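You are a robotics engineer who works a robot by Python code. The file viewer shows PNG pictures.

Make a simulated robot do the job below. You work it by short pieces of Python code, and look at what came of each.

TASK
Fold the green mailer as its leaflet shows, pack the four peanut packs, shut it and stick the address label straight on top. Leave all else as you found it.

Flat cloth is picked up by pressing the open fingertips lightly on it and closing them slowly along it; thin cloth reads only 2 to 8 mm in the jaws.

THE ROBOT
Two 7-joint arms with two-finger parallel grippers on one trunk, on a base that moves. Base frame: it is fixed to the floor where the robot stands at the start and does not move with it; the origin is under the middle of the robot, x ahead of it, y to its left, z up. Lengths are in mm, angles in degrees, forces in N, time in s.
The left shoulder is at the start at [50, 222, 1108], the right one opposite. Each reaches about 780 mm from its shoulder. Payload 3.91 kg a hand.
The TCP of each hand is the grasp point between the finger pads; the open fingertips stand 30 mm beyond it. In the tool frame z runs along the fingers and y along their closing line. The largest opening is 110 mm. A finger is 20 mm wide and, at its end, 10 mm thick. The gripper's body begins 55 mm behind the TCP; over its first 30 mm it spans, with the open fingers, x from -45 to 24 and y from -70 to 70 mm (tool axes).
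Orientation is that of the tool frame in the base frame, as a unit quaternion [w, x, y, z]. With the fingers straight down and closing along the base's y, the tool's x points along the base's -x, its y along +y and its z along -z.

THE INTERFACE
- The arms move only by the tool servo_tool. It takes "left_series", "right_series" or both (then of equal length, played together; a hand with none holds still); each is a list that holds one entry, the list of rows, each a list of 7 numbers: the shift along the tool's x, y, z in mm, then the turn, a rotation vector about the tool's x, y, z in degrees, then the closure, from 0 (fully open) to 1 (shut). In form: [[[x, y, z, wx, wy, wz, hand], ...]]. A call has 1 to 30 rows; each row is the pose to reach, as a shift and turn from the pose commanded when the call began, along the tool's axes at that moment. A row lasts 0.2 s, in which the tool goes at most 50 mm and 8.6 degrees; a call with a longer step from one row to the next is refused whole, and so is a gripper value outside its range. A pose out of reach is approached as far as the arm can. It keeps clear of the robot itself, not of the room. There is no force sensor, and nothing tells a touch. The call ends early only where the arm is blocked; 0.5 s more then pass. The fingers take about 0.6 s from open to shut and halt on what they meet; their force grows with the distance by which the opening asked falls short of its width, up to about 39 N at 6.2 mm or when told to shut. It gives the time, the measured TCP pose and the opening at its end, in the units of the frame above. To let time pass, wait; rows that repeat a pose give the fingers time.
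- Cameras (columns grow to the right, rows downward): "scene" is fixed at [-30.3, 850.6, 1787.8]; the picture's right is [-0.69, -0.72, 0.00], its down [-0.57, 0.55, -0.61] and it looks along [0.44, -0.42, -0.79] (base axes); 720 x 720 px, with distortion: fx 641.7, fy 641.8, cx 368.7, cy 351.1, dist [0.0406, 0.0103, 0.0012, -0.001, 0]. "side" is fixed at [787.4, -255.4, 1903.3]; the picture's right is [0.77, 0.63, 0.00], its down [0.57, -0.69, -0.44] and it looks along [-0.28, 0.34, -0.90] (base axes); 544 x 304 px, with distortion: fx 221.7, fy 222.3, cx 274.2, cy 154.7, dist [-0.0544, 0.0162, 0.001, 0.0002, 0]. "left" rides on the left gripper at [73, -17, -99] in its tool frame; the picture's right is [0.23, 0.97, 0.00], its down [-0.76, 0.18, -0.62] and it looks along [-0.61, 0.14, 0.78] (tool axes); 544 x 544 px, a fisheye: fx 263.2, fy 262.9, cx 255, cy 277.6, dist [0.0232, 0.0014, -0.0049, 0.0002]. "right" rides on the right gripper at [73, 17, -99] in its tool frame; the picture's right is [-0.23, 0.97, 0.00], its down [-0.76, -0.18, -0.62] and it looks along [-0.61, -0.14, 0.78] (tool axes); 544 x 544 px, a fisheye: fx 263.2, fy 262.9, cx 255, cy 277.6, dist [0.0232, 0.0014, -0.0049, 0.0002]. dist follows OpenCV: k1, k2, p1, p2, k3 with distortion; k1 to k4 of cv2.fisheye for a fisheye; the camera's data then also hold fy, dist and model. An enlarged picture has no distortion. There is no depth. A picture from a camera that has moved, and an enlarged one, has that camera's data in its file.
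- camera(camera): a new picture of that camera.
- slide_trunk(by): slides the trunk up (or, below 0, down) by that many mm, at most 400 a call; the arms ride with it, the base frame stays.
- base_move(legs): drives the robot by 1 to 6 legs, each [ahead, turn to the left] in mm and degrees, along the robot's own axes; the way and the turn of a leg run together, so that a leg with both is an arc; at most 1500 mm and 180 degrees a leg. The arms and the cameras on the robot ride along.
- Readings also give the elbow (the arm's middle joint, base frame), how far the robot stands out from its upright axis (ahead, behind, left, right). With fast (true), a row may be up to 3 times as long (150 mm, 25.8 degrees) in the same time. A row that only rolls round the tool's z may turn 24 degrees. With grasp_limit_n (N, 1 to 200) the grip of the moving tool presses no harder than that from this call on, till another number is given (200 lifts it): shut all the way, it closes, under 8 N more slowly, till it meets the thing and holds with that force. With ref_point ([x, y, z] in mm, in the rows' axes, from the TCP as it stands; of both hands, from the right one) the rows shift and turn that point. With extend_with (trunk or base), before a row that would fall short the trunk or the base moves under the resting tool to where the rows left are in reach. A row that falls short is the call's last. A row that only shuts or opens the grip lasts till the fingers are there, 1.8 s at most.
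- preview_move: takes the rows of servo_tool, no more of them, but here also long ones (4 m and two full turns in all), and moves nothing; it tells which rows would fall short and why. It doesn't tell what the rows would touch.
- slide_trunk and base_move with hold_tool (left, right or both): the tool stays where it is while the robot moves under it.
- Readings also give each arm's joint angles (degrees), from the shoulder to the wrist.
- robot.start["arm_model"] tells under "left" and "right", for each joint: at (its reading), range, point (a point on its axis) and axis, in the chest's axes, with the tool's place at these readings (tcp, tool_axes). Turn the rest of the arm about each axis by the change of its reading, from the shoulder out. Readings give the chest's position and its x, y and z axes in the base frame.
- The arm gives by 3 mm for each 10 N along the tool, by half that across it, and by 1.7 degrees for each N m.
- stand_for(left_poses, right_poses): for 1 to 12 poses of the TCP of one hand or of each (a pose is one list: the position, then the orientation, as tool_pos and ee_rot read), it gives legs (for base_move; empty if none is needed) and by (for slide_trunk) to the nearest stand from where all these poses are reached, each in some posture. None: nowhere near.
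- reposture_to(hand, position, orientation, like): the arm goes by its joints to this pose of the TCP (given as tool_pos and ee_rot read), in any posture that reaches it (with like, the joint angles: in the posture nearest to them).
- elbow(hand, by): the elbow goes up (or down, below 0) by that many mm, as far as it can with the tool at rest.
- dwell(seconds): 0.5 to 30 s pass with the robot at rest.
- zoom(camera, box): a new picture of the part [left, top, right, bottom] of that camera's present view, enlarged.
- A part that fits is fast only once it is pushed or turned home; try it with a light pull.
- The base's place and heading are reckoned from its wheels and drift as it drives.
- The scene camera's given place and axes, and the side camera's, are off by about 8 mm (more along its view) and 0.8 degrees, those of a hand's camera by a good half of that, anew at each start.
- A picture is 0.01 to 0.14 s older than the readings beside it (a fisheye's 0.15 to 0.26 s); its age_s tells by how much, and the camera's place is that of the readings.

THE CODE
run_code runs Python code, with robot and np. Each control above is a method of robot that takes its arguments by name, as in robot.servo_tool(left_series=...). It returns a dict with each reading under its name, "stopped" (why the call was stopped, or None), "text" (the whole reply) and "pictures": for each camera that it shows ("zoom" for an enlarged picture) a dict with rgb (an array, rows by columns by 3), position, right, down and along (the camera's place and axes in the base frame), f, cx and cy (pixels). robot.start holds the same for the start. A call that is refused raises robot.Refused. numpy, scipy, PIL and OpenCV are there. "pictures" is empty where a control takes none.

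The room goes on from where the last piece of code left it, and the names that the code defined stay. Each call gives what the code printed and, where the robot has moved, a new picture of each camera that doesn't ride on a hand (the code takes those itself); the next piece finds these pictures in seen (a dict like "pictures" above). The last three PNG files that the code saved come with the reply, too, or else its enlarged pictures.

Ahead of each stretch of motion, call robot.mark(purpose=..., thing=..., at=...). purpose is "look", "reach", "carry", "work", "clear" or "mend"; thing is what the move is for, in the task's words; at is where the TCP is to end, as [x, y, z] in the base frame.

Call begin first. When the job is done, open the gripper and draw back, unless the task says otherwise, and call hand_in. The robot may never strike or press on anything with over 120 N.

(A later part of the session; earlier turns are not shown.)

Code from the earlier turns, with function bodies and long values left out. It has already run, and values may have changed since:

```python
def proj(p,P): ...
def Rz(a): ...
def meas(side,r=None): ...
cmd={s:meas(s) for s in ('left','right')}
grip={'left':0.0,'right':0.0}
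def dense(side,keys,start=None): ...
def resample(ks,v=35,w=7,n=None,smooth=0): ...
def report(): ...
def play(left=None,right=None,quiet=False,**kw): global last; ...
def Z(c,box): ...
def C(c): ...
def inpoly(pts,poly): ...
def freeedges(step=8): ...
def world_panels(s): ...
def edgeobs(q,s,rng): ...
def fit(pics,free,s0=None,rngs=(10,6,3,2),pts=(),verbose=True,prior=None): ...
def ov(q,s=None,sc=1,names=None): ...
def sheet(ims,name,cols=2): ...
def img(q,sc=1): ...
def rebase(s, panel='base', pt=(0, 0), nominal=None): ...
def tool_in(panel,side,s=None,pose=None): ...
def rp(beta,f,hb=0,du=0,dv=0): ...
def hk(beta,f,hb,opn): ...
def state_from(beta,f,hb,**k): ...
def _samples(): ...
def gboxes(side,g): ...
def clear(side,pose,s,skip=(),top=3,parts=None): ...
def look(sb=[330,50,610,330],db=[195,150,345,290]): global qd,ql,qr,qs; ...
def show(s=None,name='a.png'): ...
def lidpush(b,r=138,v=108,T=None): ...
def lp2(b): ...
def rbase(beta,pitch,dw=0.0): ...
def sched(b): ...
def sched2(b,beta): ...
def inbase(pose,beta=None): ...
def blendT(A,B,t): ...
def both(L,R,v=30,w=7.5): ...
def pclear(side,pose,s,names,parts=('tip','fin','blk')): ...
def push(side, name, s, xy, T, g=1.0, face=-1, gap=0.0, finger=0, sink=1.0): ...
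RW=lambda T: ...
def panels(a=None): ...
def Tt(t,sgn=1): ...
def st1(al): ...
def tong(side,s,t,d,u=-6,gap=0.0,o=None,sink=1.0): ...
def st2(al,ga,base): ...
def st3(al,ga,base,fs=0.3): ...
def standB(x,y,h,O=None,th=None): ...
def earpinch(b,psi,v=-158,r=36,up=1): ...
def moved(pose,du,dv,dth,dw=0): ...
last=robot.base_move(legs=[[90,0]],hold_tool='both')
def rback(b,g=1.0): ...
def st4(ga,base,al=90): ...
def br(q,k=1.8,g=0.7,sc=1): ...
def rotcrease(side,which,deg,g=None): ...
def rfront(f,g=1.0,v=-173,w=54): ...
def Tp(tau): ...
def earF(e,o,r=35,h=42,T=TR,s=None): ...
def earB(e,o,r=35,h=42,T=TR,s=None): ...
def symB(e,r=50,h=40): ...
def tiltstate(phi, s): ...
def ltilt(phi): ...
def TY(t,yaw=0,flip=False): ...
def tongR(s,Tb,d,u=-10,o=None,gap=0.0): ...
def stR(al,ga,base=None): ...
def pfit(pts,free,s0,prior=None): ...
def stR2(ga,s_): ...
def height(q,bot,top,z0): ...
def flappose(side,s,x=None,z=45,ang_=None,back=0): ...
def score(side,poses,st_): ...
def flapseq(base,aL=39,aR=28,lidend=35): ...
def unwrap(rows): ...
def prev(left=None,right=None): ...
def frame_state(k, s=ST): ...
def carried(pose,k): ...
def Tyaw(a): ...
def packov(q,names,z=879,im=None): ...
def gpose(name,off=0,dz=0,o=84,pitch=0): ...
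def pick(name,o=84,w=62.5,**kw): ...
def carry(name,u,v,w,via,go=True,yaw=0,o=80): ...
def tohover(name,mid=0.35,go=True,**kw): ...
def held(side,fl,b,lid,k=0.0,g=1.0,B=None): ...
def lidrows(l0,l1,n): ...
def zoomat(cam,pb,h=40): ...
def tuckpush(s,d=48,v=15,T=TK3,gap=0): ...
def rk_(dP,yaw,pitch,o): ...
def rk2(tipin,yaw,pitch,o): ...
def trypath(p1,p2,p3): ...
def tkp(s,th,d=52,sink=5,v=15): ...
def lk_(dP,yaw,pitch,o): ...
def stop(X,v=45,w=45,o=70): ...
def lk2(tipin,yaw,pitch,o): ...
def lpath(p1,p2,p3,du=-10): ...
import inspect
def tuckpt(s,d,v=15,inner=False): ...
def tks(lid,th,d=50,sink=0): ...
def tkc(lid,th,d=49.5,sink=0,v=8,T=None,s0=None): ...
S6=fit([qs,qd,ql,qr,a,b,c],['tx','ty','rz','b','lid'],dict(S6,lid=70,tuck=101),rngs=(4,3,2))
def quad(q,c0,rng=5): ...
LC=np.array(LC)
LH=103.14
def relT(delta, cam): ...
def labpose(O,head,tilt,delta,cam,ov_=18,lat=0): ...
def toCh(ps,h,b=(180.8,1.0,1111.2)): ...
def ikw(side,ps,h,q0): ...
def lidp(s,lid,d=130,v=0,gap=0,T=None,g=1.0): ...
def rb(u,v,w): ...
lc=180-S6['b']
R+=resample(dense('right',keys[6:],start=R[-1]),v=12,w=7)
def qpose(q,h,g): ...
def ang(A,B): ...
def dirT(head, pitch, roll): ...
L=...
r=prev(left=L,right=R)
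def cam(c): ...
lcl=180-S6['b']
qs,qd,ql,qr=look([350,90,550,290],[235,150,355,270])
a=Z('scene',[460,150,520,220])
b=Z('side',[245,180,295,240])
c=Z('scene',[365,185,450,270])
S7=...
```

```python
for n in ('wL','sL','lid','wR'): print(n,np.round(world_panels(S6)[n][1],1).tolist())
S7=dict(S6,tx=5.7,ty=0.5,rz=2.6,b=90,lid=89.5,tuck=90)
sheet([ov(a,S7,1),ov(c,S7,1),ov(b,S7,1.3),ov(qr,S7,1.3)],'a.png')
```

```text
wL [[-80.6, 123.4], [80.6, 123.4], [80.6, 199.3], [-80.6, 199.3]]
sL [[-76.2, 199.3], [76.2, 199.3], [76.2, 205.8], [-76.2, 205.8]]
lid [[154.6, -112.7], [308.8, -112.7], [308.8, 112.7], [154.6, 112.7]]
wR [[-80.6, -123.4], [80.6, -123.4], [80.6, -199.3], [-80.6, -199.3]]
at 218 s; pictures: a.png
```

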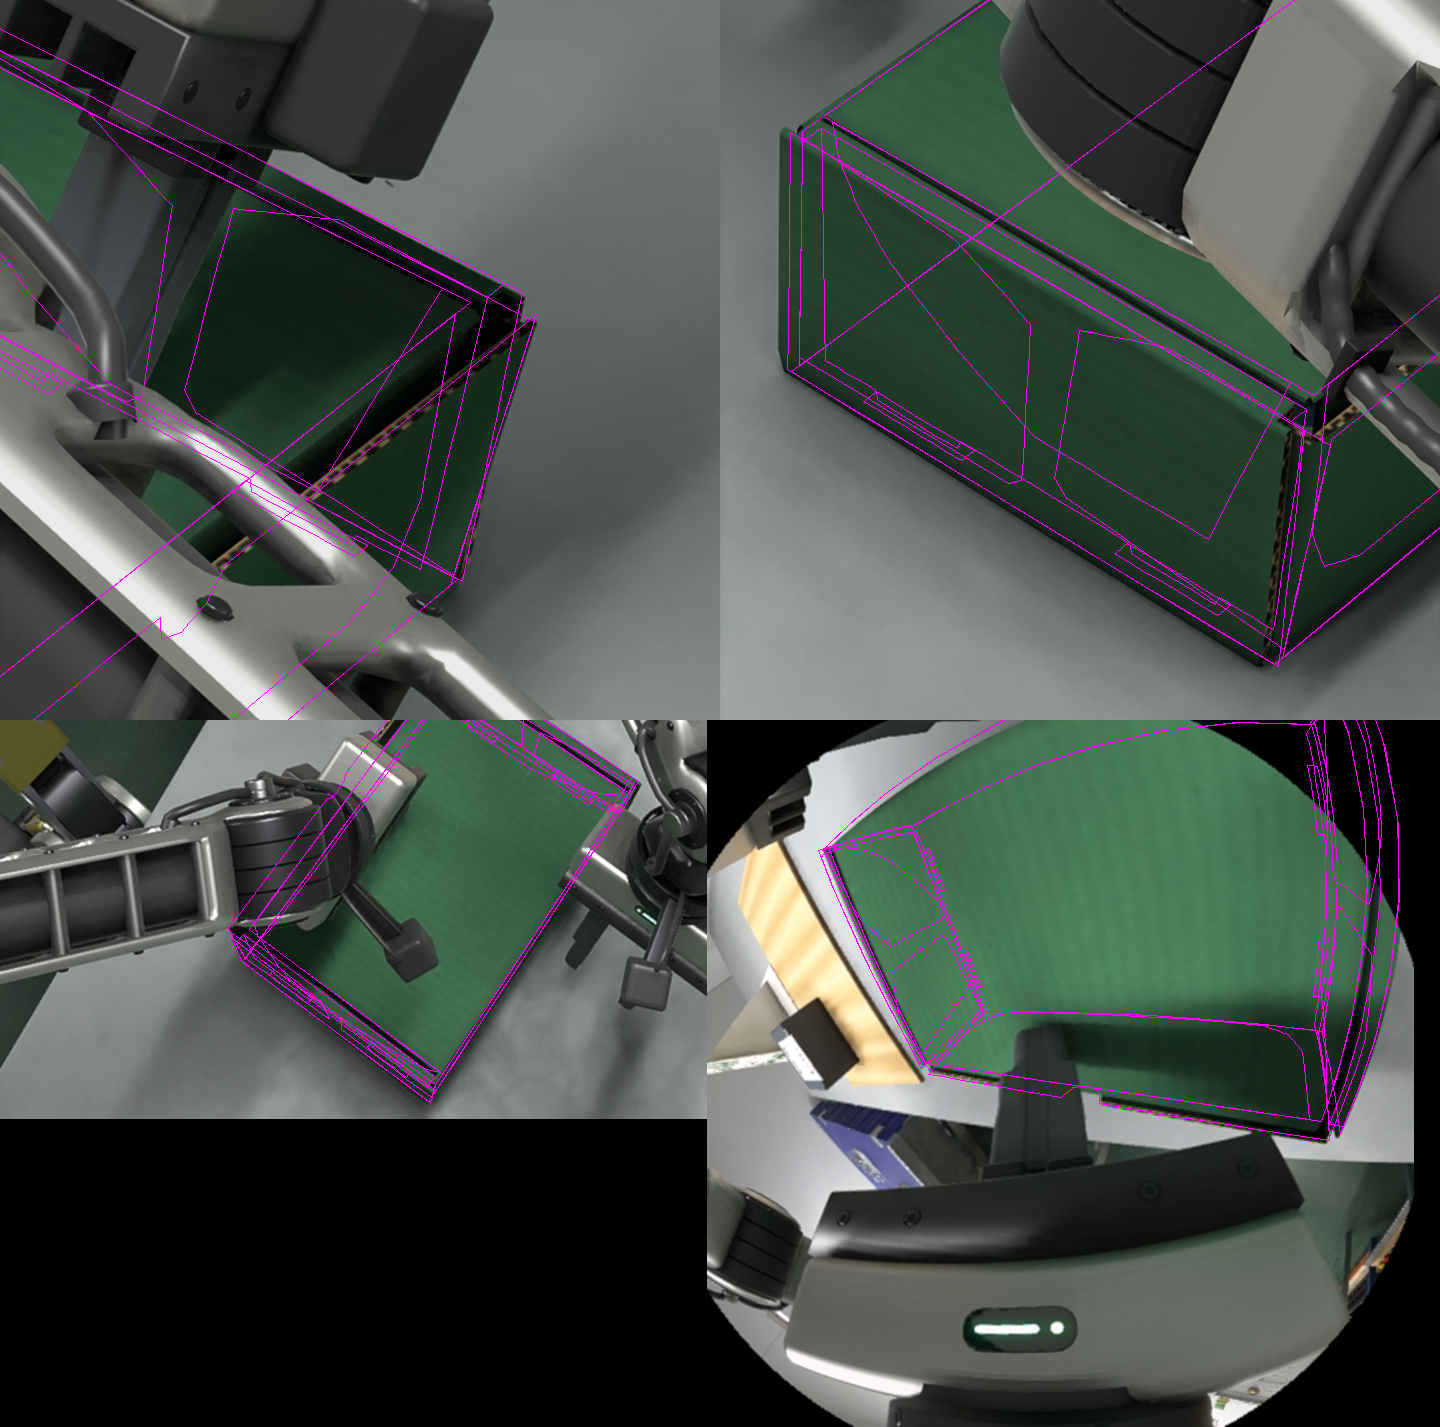

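```python
p=(cmd['right'][0]-[0,0,4.5],cmd['right'][1],1.0)
robot.mark(purpose='work',thing='lid of the green mailer',at=[float(x) for x in p[0]])
play(right=[p])
c1=Z('scene',[365,185,450,270]); a1=Z('scene',[460,150,520,220])
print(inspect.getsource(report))
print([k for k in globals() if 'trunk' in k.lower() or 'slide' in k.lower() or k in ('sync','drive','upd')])
sheet([img(a1),img(c1)],'a.png')
```

```text
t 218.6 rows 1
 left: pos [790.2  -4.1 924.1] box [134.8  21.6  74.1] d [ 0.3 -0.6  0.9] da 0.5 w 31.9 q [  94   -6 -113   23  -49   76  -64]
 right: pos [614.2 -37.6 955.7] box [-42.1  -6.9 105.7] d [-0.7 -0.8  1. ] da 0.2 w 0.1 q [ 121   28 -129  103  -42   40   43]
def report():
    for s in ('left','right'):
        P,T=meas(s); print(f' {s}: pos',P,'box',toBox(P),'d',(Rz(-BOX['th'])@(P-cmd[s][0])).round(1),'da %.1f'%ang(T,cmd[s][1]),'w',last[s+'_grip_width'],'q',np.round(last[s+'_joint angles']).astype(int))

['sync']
at 219 s; pictures: scene, side, a.png
```

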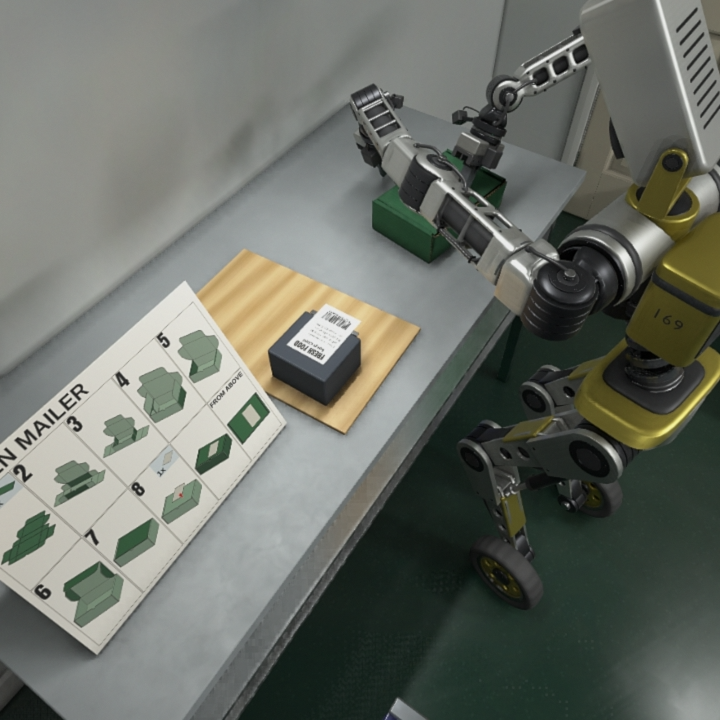

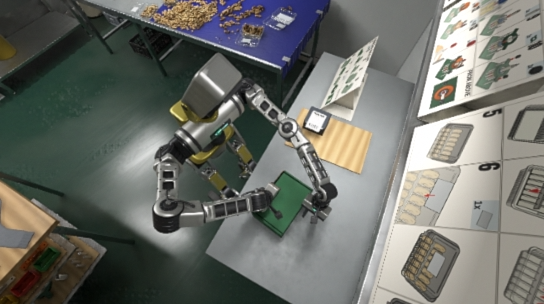

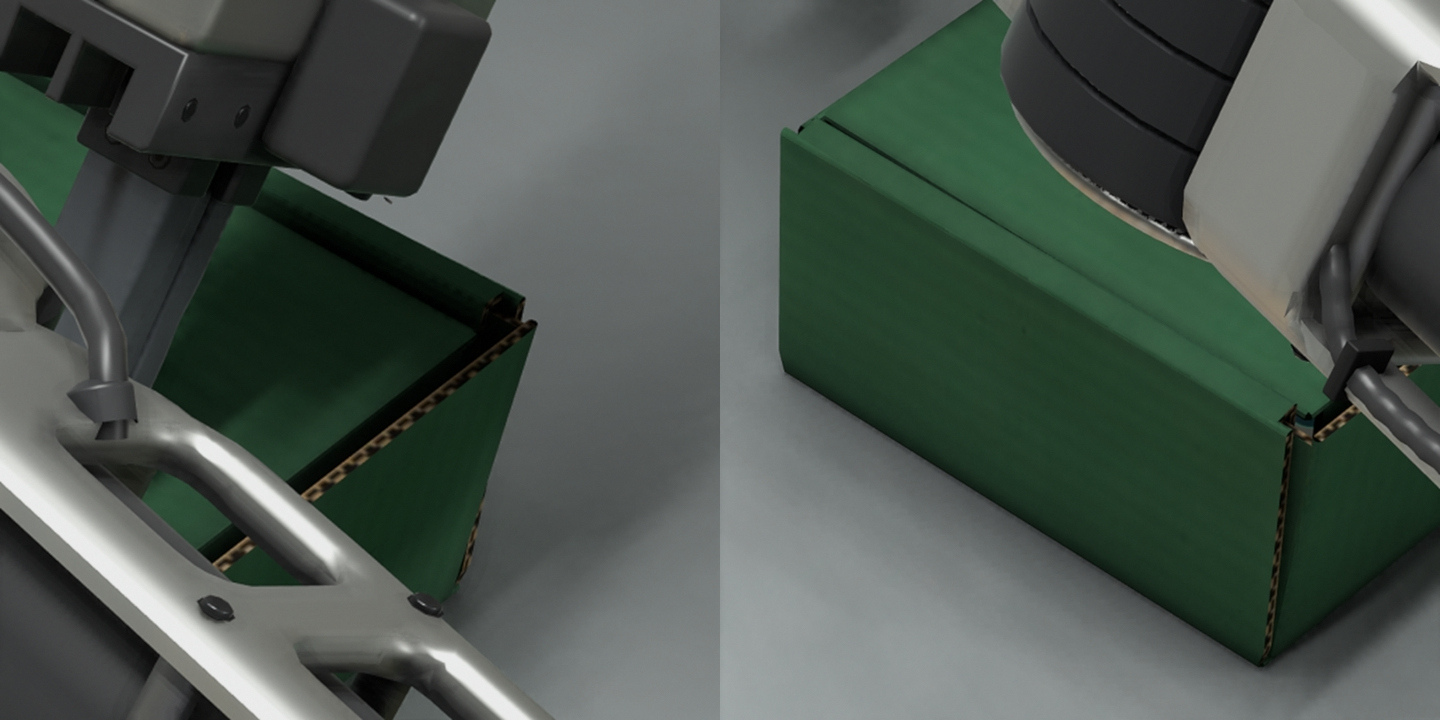

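```python
ch0=np.array(last['chest position'])
robot.mark(purpose='clear',thing='lid of the green mailer',at=[float(x) for x in cmd['right'][0]+[0,0,100]])
last=robot.slide_trunk(by=100); print(last['text'])
dch=np.array(last['chest position'])-ch0
for s in ('left','right'): cmd[s]=(cmd[s][0]+dch,cmd[s][1])
report()
c1=Z('scene',[365,150,515,300]); b1=Z('side',[245,160,325,245]); qr=C('right'); ql=C('left')
sheet([img(c1),img(b1),img(qr),img(ql)],'a.png')
```

```text
time_s: 220.4
left_tool_pos: [789.0, -3.2, 1022.6]
left_ee_rot: [0.121, 0.709, -0.684, 0.123]
left_grip_width: 31.9
left_joint angles: [94.5, -5.6, -116.0, 24.2, -45.8, 74.7, -64.2]
left_elbow: [523.0, 176.6, 1225.1]
right_tool_pos: [613.2, -36.6, 1053.0]
right_ee_rot: [-0.259, 0.966, 0.012, -0.005]
right_grip_width: 0.1
right_joint angles: [121.0, 28.3, -128.9, 102.9, -41.8, 40.3, 42.9]
right_elbow: [473.3, -351.1, 1337.8]
trunk travel left (down, up): [-452.0, 31.0]
robot x, y, heading: [180.2, 0.9, 0.1]
stands out: [665.0, 293.0, 293.0, 420.0]
chest position: [180.9, -0.6, 1209.2]
chest axes: [[1.0, 0.0024, -0.0002], [-0.0024, 1.0, 0.0001], [0.0002, 0.0, 1.0]]
 left: pos [ 789.    -3.2 1022.6] box [133.6  22.6 172.6] d [-1.6  0.5 -0.5] da 0.5 w 31.9 q [  94   -6 -116   24  -46   75  -64]
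 right: pos [ 613.2  -36.6 1053. ] box [-43.1  -5.9 203. ] d [-2.4  0.5 -1.6] da 0.2 w 0.1 q [ 121   28 -129  103  -42   40   43]
at 220 s; pictures: scene, side, a.png
```

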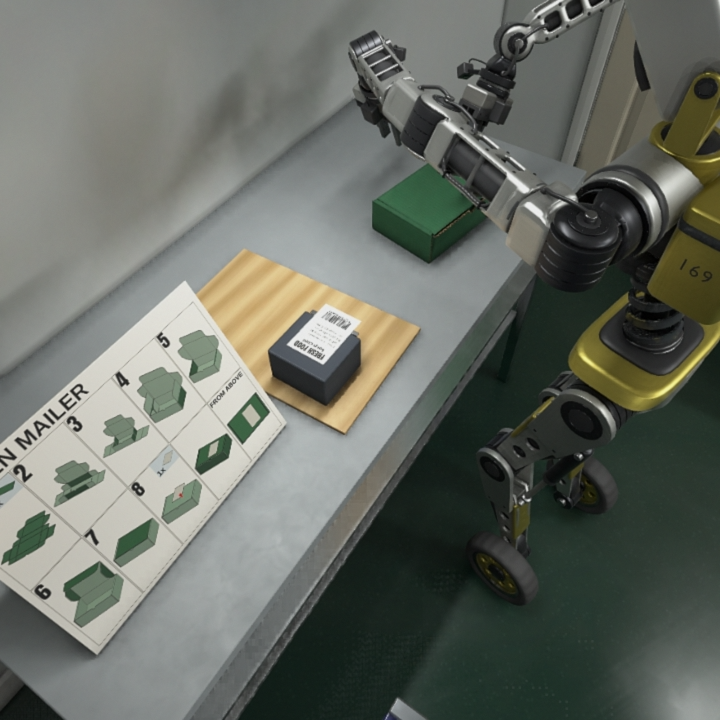

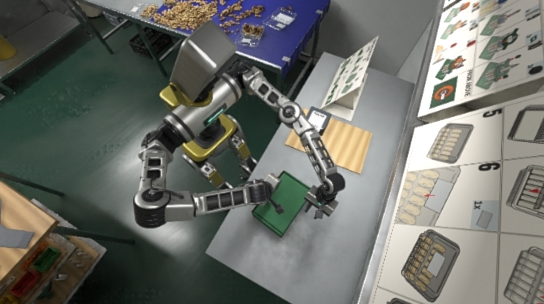

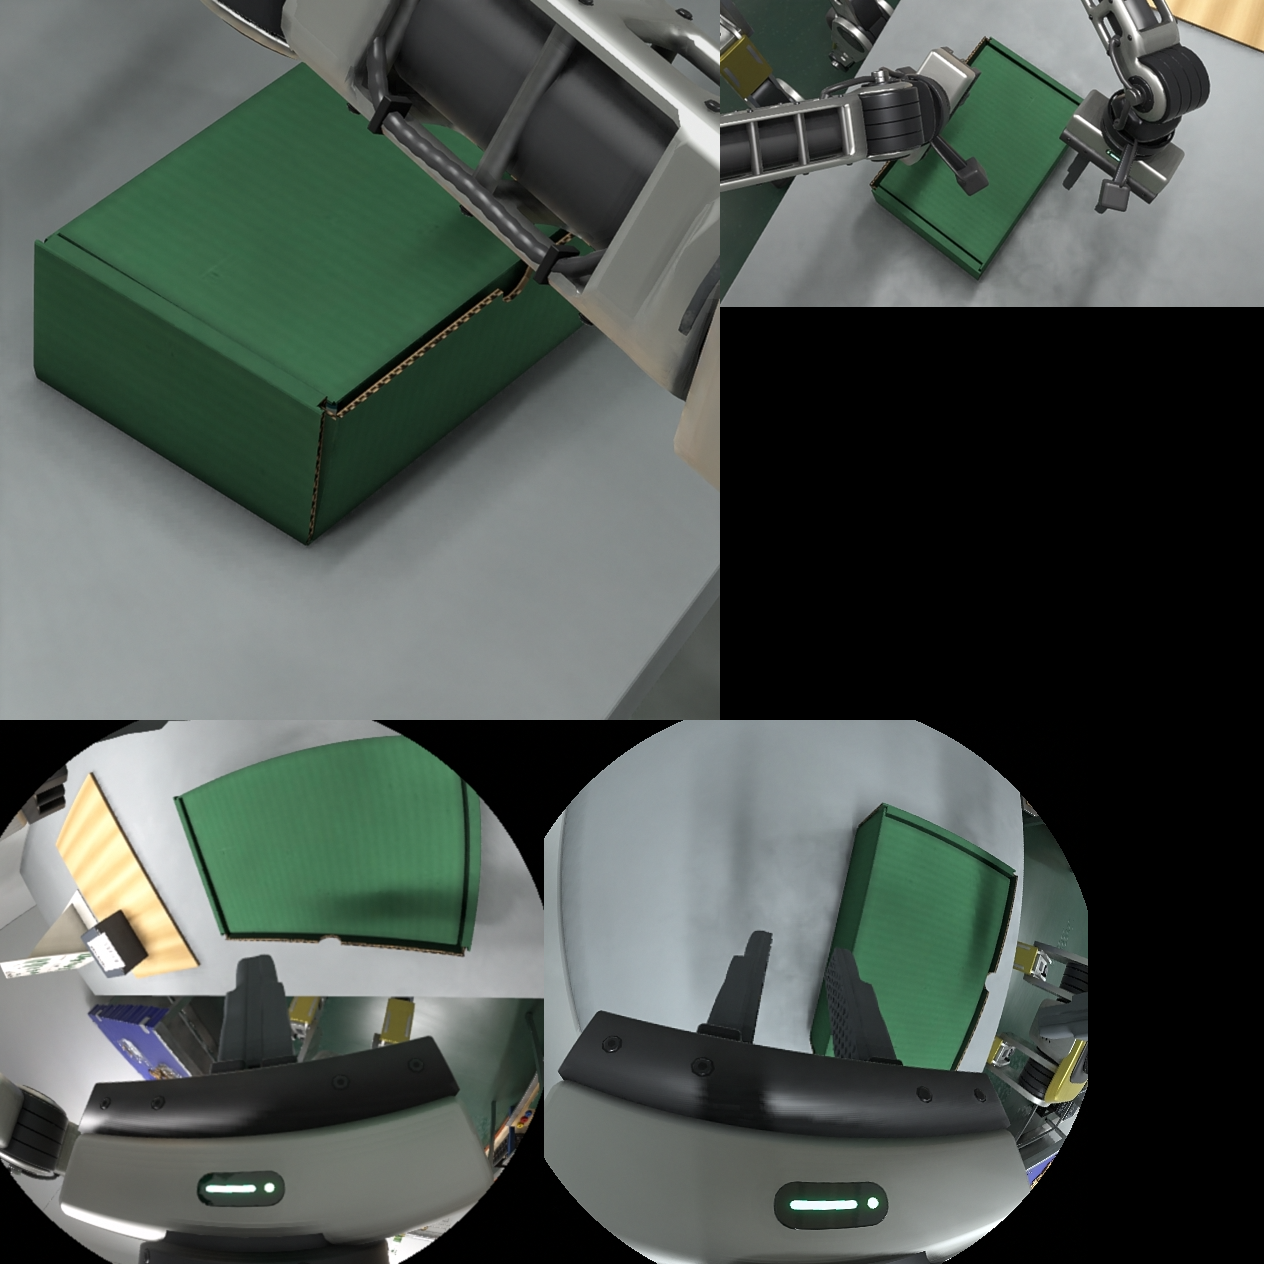

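```python
S7=dict(S6,tx=6.5,ty=1.5,rz=1.6,b=90,lid=90.5,tuck=90)
DL=-20; CAMS=1; gO=1-32/110
LO=(LC[0]+LC[1])/2; LO[2]=933.6
RL=Rz(LH)
def obst(pose,side='left'):
    P,T,g=pose; out=[]
    obs={'disp':(LO,RL,[[32,146],[-60,60],[-76,0]]),'bar':(LO,RL,[[24,34],[-51,51],[-5,0]]),'board':(np.array([0,0,858.5]),np.eye(3),[[380,900],[200,700],[-9,0]])}
    for k,bx in gboxes(side,g).items():
        G=np.array([[x,y,z] for x in np.linspace(*bx[0],5) for y in np.linspace(*bx[1],5) for z in np.linspace(*bx[2],6)])@T.T+P
        for n,(O,Rm,bb) in obs.items():
            bb=np.array(bb,float); d=np.abs((G-O)@Rm-bb.mean(1))-(bb[:,1]-bb[:,0])/2
            out.append((round(float((np.linalg.norm(np.maximum(d,0),axis=1)+np.minimum(d.max(1),0)).min()),1),k,n))
    return sorted(out)[:2]
def handdist(pl_,pr_):
    def cloud(side,p): return np.vstack([np.array([[x,y,z] for x in np.linspace(*bx[0],4) for y in np.linspace(*bx[1],5) for z in np.linspace(*bx[2],5)])@p[1].T+p[0] for bx in gboxes(side,p[2]).values()])
    from scipy.spatial import cKDTree
    return round(float(cKDTree(cloud('left',pl_)).query(cloud('right',pr_))[0].min()))
PK=(*labpose(LO,LH,2.5,DL,CAMS,ov_=16),gO); print('pick',obst(PK))
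pre=(PK[0]-42*PK[1][:,2]-[0,0,42*0.044],PK[1],gO)
P0,T0=cmd['left']
ks=[(np.array([765,120,1040.]),dirT(-35,30,100),gO),(np.array([705,185,1075.]),dirT(-5,-10,60),gO),(np.array([612,268,1025.]),dirT(48,-5,18),gO),(pre[0]+[8,-6,22],dirT(80,2,2),gO),pre]
Lp=resample(dense('left',ks),v=35,w=8.2,smooth=1)
for p in Lp[::2]+[Lp[-1]]: print(np.round(p[0]),np.round(p[0]-190*p[1][:,2]),obst(p)[0],clear('left',p,S7,top=1),handdist(p,(*cmd['right'],1.0)))
r=prev(left=Lp); r=prev(left=Lp+[PK])
```

```text
pick [(11.6, 'body', 'board'), (13.0, 'tip-', 'bar')]
[ 787.   13. 1025.] [ 767.   91. 1198.] (231.4, 'tip-', 'board') [(68.4, 'tip+', 'back')] 71
[ 780.   47. 1030.] [ 723.  142. 1184.] (209.4, 'tip-', 'board') [(72.3, 'tip+', 'back')] 85
[ 773.   81. 1035.] [ 678.  182. 1164.] (191.2, 'tip-', 'board') [(79.0, 'tip+', 'back')] 99
[ 763.  108. 1041.] [ 636.  209. 1139.] (178.2, 'body', 'board') [(89.0, 'tip+', 'back')] 112
[ 752.  132. 1048.] [ 599.  225. 1113.] (167.1, 'body', 'board') [(94.1, 'body', 'sL')] 122
[ 738.  150. 1056.] [ 567.  227. 1086.] (146.1, 'wrist', 'bar') [(99.9, 'body', 'sL')] 127
[ 723.  166. 1065.] [ 541.  220. 1063.] (132.4, 'wrist', 'bar') [(109.4, 'body', 'sL')] 124
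[ 704.  184. 1065.] [ 517.  203. 1040.] (116.6, 'wrist', 'board') [(109.2, 'body', 'sL')] 126
[ 684.  203. 1063.] [ 500.  182. 1023.] (95.9, 'wrist', 'board') [(99.8, 'wrist', 'wL')] 127
[ 661.  225. 1051.] [ 487.  159. 1010.] (88.1, 'body', 'board') [(86.7, 'wrist', 'wL')] 127
[ 636.  246. 1038.] [ 483.  139. 1005.] (82.9, 'body', 'board') [(75.6, 'wrist', 'front')] 134
[ 608.  265. 1018.] [485. 123. 996.] (73.8, 'body', 'board') [(59.9, 'wrist', 'front')] 125
[578. 281. 993.] [492. 112. 983.] (57.7, 'body', 'board') [(43.2, 'wrist', 'front')] 108
[545. 294. 959.] [503. 109. 963.] (33.6, 'body', 'board') [(25.3, 'wrist', 'front')] 100
[531. 302. 934.] [508. 113. 942.] (11.5, 'body', 'board') [(18.4, 'wrist', 'front')] 109
28 rows: every row is in reach
29 rows: every row is in reach
at 220 s; pictures: scene, side
```

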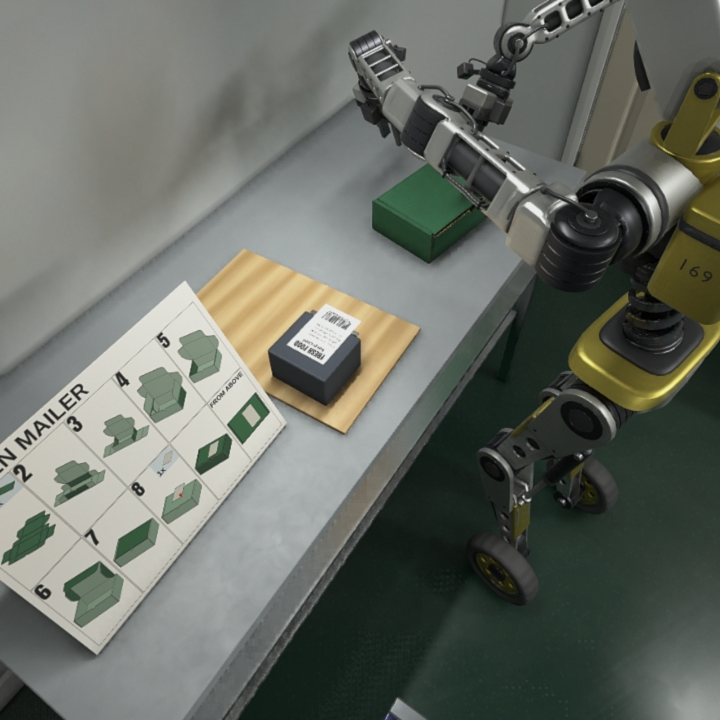

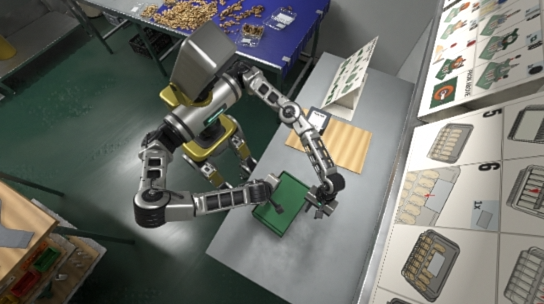

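```python
robot.mark(purpose='reach',thing='address label',at=[float(x) for x in PK[0]])
ok=play(left=Lp[:-1])
print(last['text'])
ql=C('left'); s1=Z('scene',[280,190,500,410]); d1=Z('side',[240,100,360,215])
sheet([img(s1),img(d1),img(ql)],'a.png')
```

```text
t 226.8 rows 27
 left: pos [541.5 294.  960.8] box [-105.5  326.6  110.8] d [-3.2  0.1  1.4] da 0.2 w 31.9 q [   6   14  -36  106  -80 -116  -16]
 right: pos [ 613.1  -36.6 1053.1] box [-43.2  -5.9 203.1] d [-2.5  0.5 -1.5] da 0.1 w 0.1 q [ 121   28 -129  103  -42   40   43]
time_s: 226.8
left_tool_pos: [541.5, 294.0, 960.8]
left_ee_rot: [0.059, 0.094, 0.706, 0.699]
left_grip_width: 31.9
left_joint angles: [5.8, 13.8, -35.9, 106.0, -80.2, -116.0, -16.0]
left_elbow: [276.6, 279.6, 920.8]
right_tool_pos: [613.1, -36.6, 1053.1]
right_ee_rot: [-0.259, 0.966, 0.013, -0.004]
right_grip_width: 0.1
right_joint angles: [121.1, 28.4, -128.8, 102.9, -41.8, 40.4, 42.9]
right_elbow: [470.0, -349.8, 1338.3]
left joints allow a turn about the tool's z of: [150.0, -190.0]
trunk travel left (down, up): [-452.0, 31.0]
robot x, y, heading: [180.2, 1.0, 0.1]
stands out: [536.0, 293.0, 346.0, 421.0]
chest position: [180.0, -0.7, 1209.6]
chest axes: [[1.0, 0.0024, -0.0001], [-0.0024, 1.0, 0.0001], [0.0001, -0.0001, 1.0]]
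at 227 s; pictures: scene, side, a.png
```

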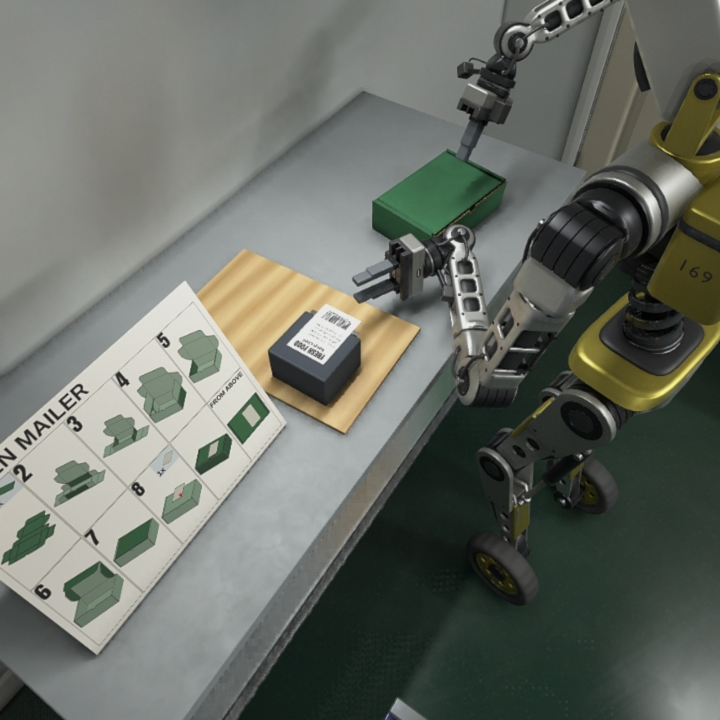

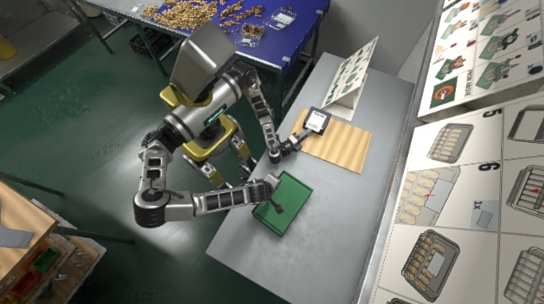

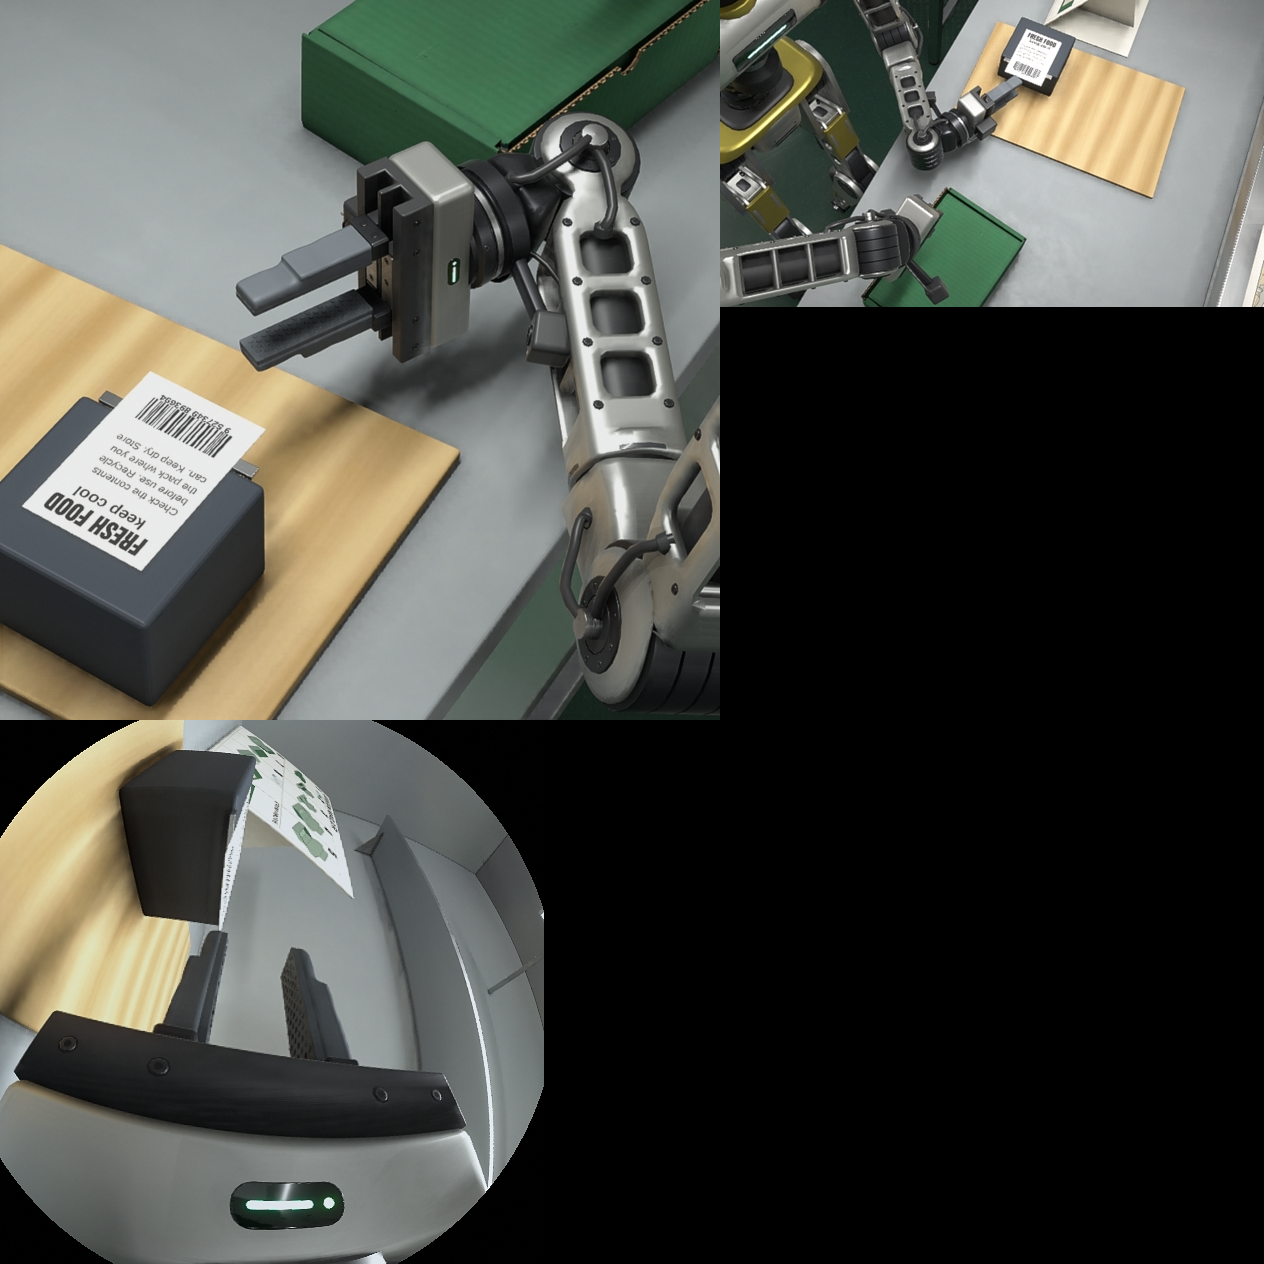

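```python
from PIL import ImageDraw
zl_=Z('left',[170,60,330,260]); s2=Z('scene',[310,255,400,345]); d2=Z('side',[292,110,335,152])
def draw(q,polys,sc=1):
    im=img(q).convert('RGB'); 
    if sc!=1: im=im.resize((int(im.width*sc),int(im.height*sc)))
    d=ImageDraw.Draw(im)
    for pts,col in polys:
        pts=np.array(pts,float); D=np.vstack([np.linspace(pts[i],pts[(i+1)%len(pts)],8) for i in range(len(pts))]); uv=proj(q,D)*sc
        d.line([tuple(x) for x in uv],fill=col,width=1)
    return im
def fingers(side,P=None,T=None,o=None):
    if P is None: P,T=meas(side)
    o=last[side+'_grip_width'] if o is None else o; out=[]
    for sg in (1,-1):
        for yy in (o/2,o/2+10):
            out.append((np.array([[-10,sg*yy,8],[-10,sg*yy,30],[10,sg*yy,30],[10,sg*yy,8]])@T.T+P,(0,255,255)))
    return out
pol=[(LC,(255,0,255))]+fingers('left')
sheet([draw(zl_,pol),draw(s2,pol),draw(d2,pol,1.3)],'a.png')
bs=Z('scene',[365,135,515,285]); bd=Z('side',[245,160,325,245])
sheet([ov(bs,S7,1),ov(bd,S7,1.3),img(bs),ov(C('right'),S7,1.3)],'b.png')
```

```text
at 227 s; pictures: a.png, b.png
```

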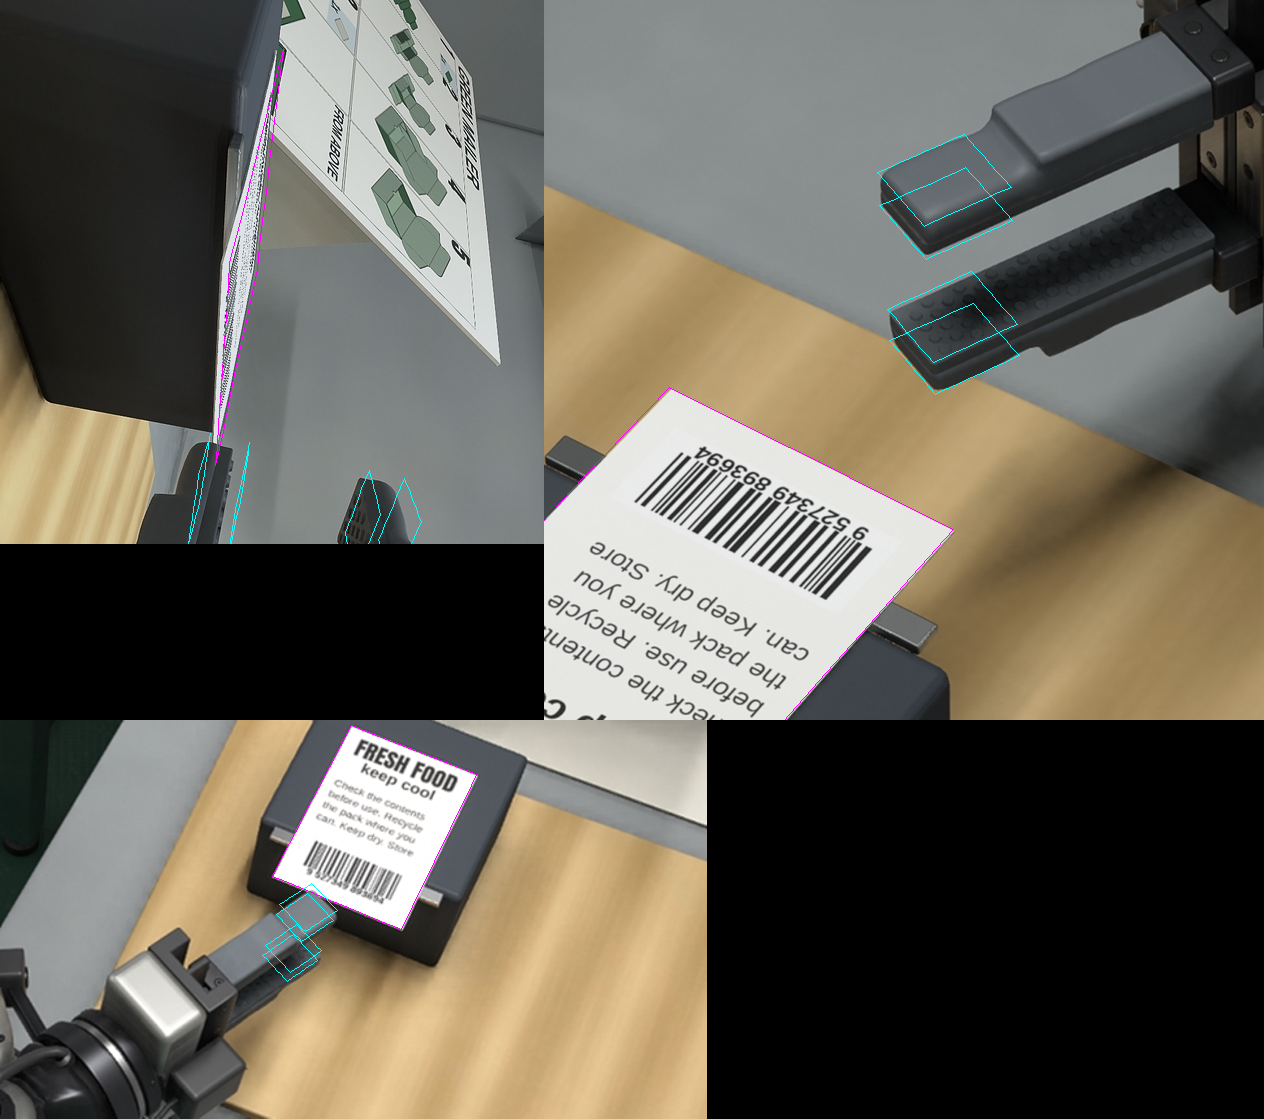

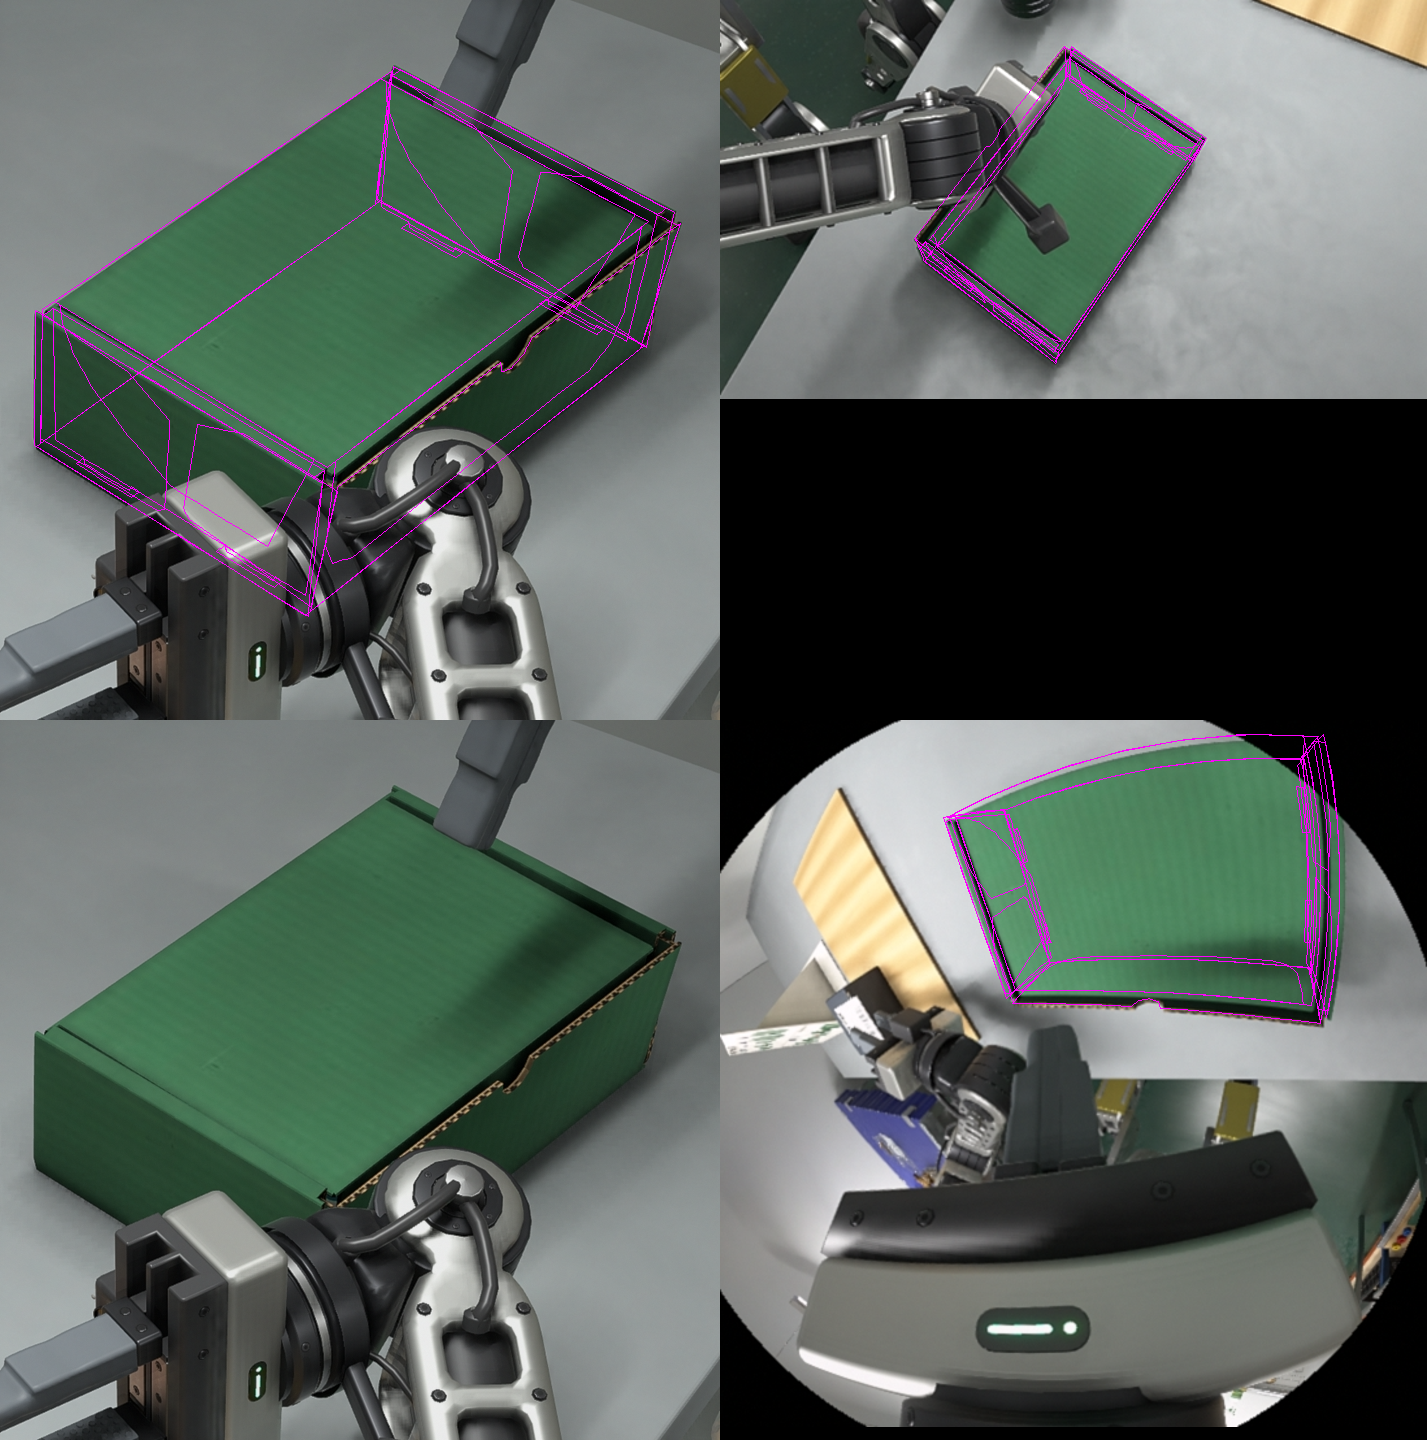

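```python
Lq=resample(dense('left',[(pre[0]+[1,6,3],PK[1],gO),(PK[0]-18*PK[1][:,2]-[0,0,0.8],PK[1],gO),PK]),v=14,w=5,smooth=0)
r=prev(left=Lq)
if 'every row' in r['text']:
    robot.mark(purpose='reach',thing='address label',at=[float(x) for x in PK[0]])
    play(left=Lq)
    zl_=Z('left',[170,110,340,290]); s2=Z('scene',[305,270,385,350]); d2=Z('side',[295,105,335,145])
    pol=[(LC,(255,0,255))]+fingers('left')
    sheet([draw(zl_,pol,1.3),draw(s2,pol),draw(d2,pol,1.3),img(C('left'))],'a.png')
```

```text
5 rows: every row is in reach
t 228.2 rows 5
 left: pos [531.7 344.1 934.6] box [-113.9  376.9   84.6] d [-4.   0.7  0.5] da 0.2 w 31.9 q [  -3    4  -16  104  -86 -100   -9]
 right: pos [ 613.   -36.5 1053.1] box [-43.3  -5.8 203.1] d [-2.6  0.6 -1.5] da 0.1 w 0.1 q [ 121   28 -129  103  -42   40   43]
at 228 s; pictures: scene, side, a.png
```

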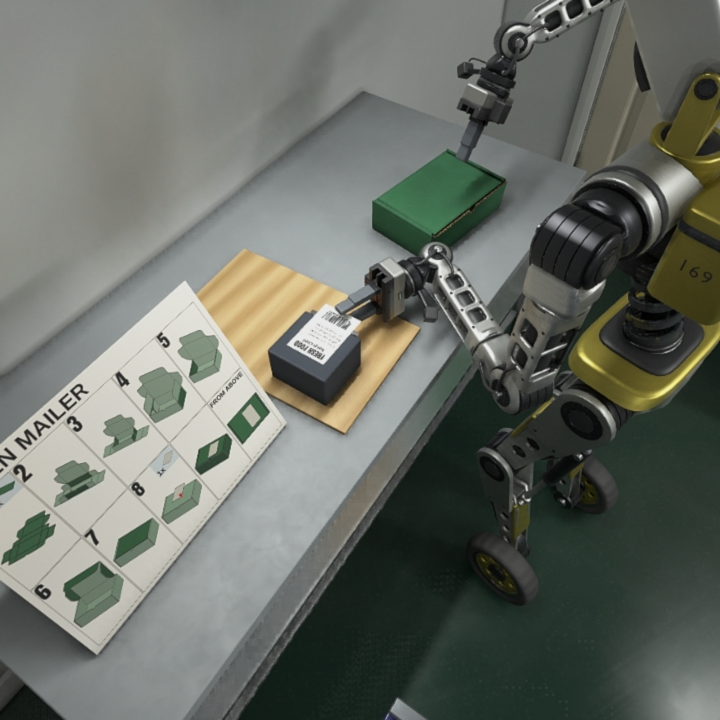

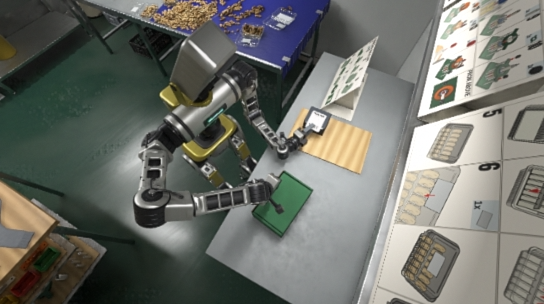

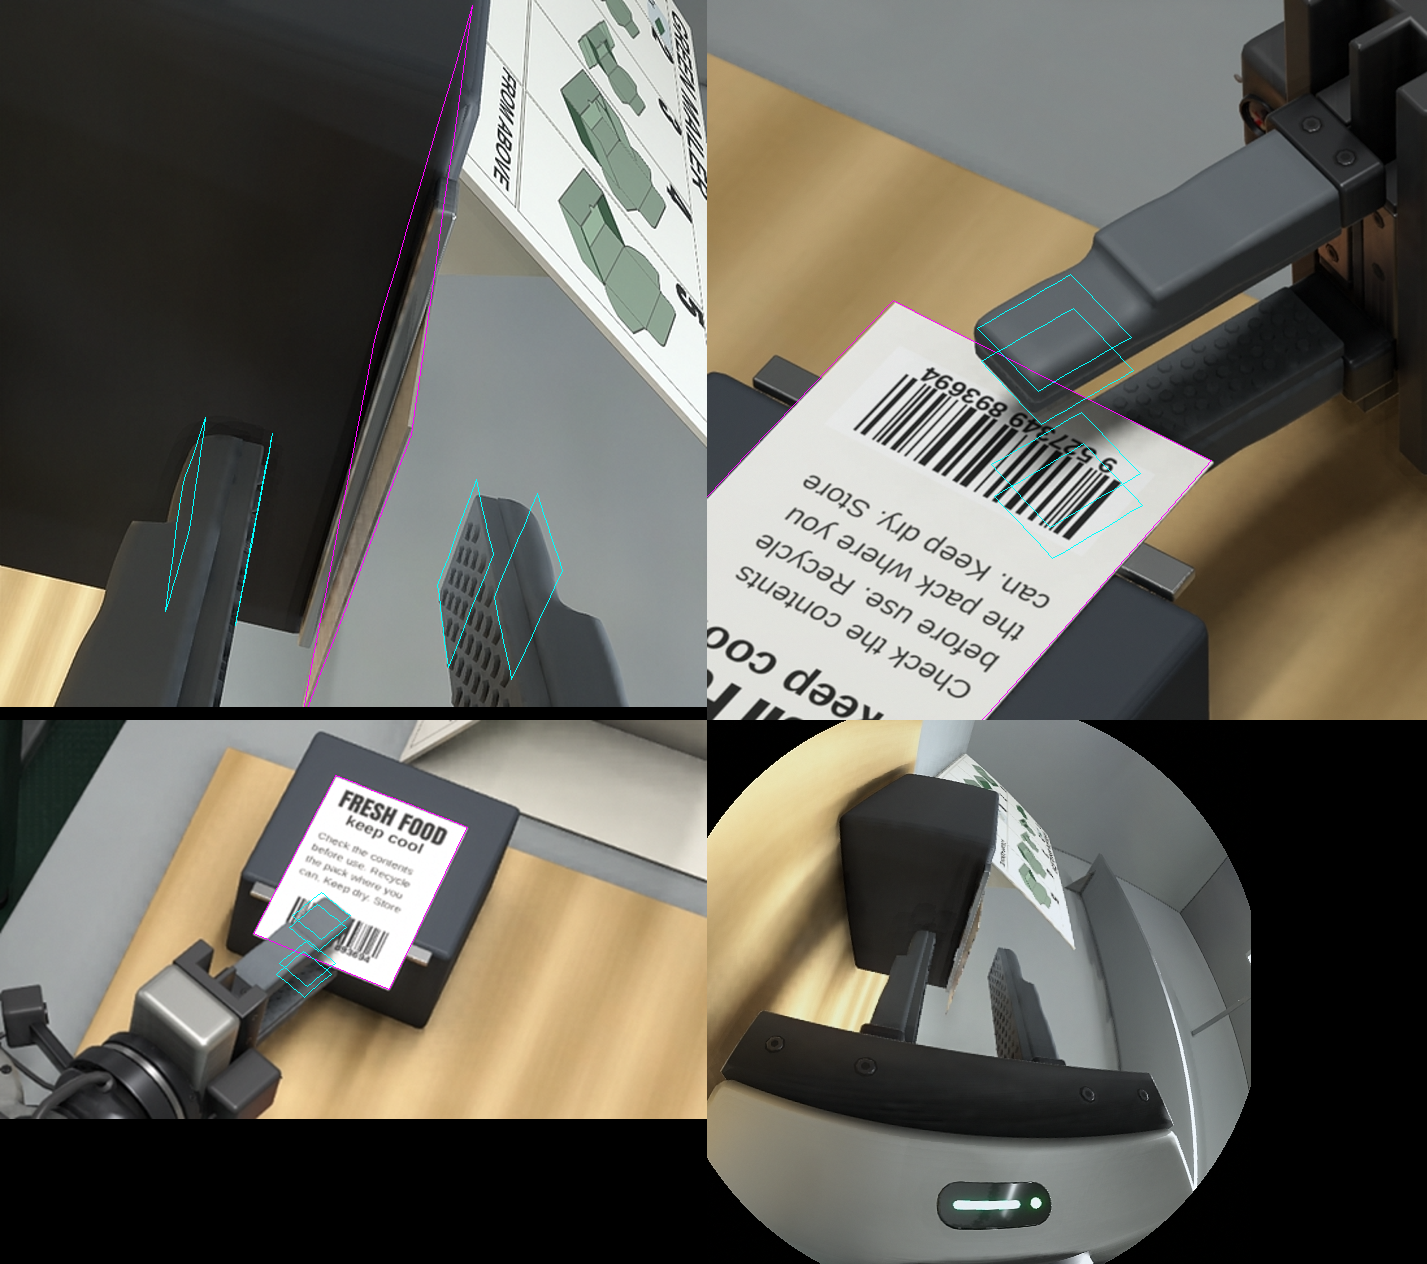

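```python
robot.mark(purpose='reach',thing='address label',at=[float(x) for x in PK[0]])
play(left=[(PK[0],PK[1],1.0)])
Pg,Tg=meas('left'); LCt=(LC-Pg)@Tg   # label corners in the tool frame
axl=RL[:,0]
up=[(PK[0]-axl*d+[0,0,h],PK[1],1.0) for d,h in ((3,4),(8,12),(14,24),(20,40))]
robot.mark(purpose='carry',thing='address label',at=[float(x) for x in up[-1][0]])
play(left=up)
def labnow(): 
    P,T=meas('left'); return LCt@T.T+P
s2=Z('scene',[255,260,395,410]); d2=Z('side',[290,98,340,148]); ql=C('left')
pol=[(labnow(),(255,0,255))]
sheet([draw(s2,pol),draw(d2,pol,1.3),draw(ql,pol,1.3)],'a.png')
```

```text
t 228.8 rows 1
 left: pos [534.  344.7 936.4] box [-111.6  377.4   86.4] d [-1.7  1.3  2.3] da 0.4 w 0.0 q [  -3    4  -16  104  -86 -100   -9]
 right: pos [ 613.   -36.7 1053.2] box [-43.3  -6.  203.2] d [-2.6  0.4 -1.4] da 0.1 w 0.1 q [ 121   28 -129  103  -42   40   43]
t 230.0 rows 4
 left: pos [538.5 323.9 975.9] box [-107.7  356.5  125.9] d [-1.8 -0.1  1.8] da 0.3 w 0.0 q [   0    0  -17  108  -91 -100  -18]
 right: pos [ 613.1  -36.4 1053.2] box [-43.2  -5.7 203.2] d [-2.5  0.7 -1.4] da 0.1 w 0.1 q [ 121   28 -129  103  -42   40   43]
at 230 s; pictures: scene, side, a.png
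```

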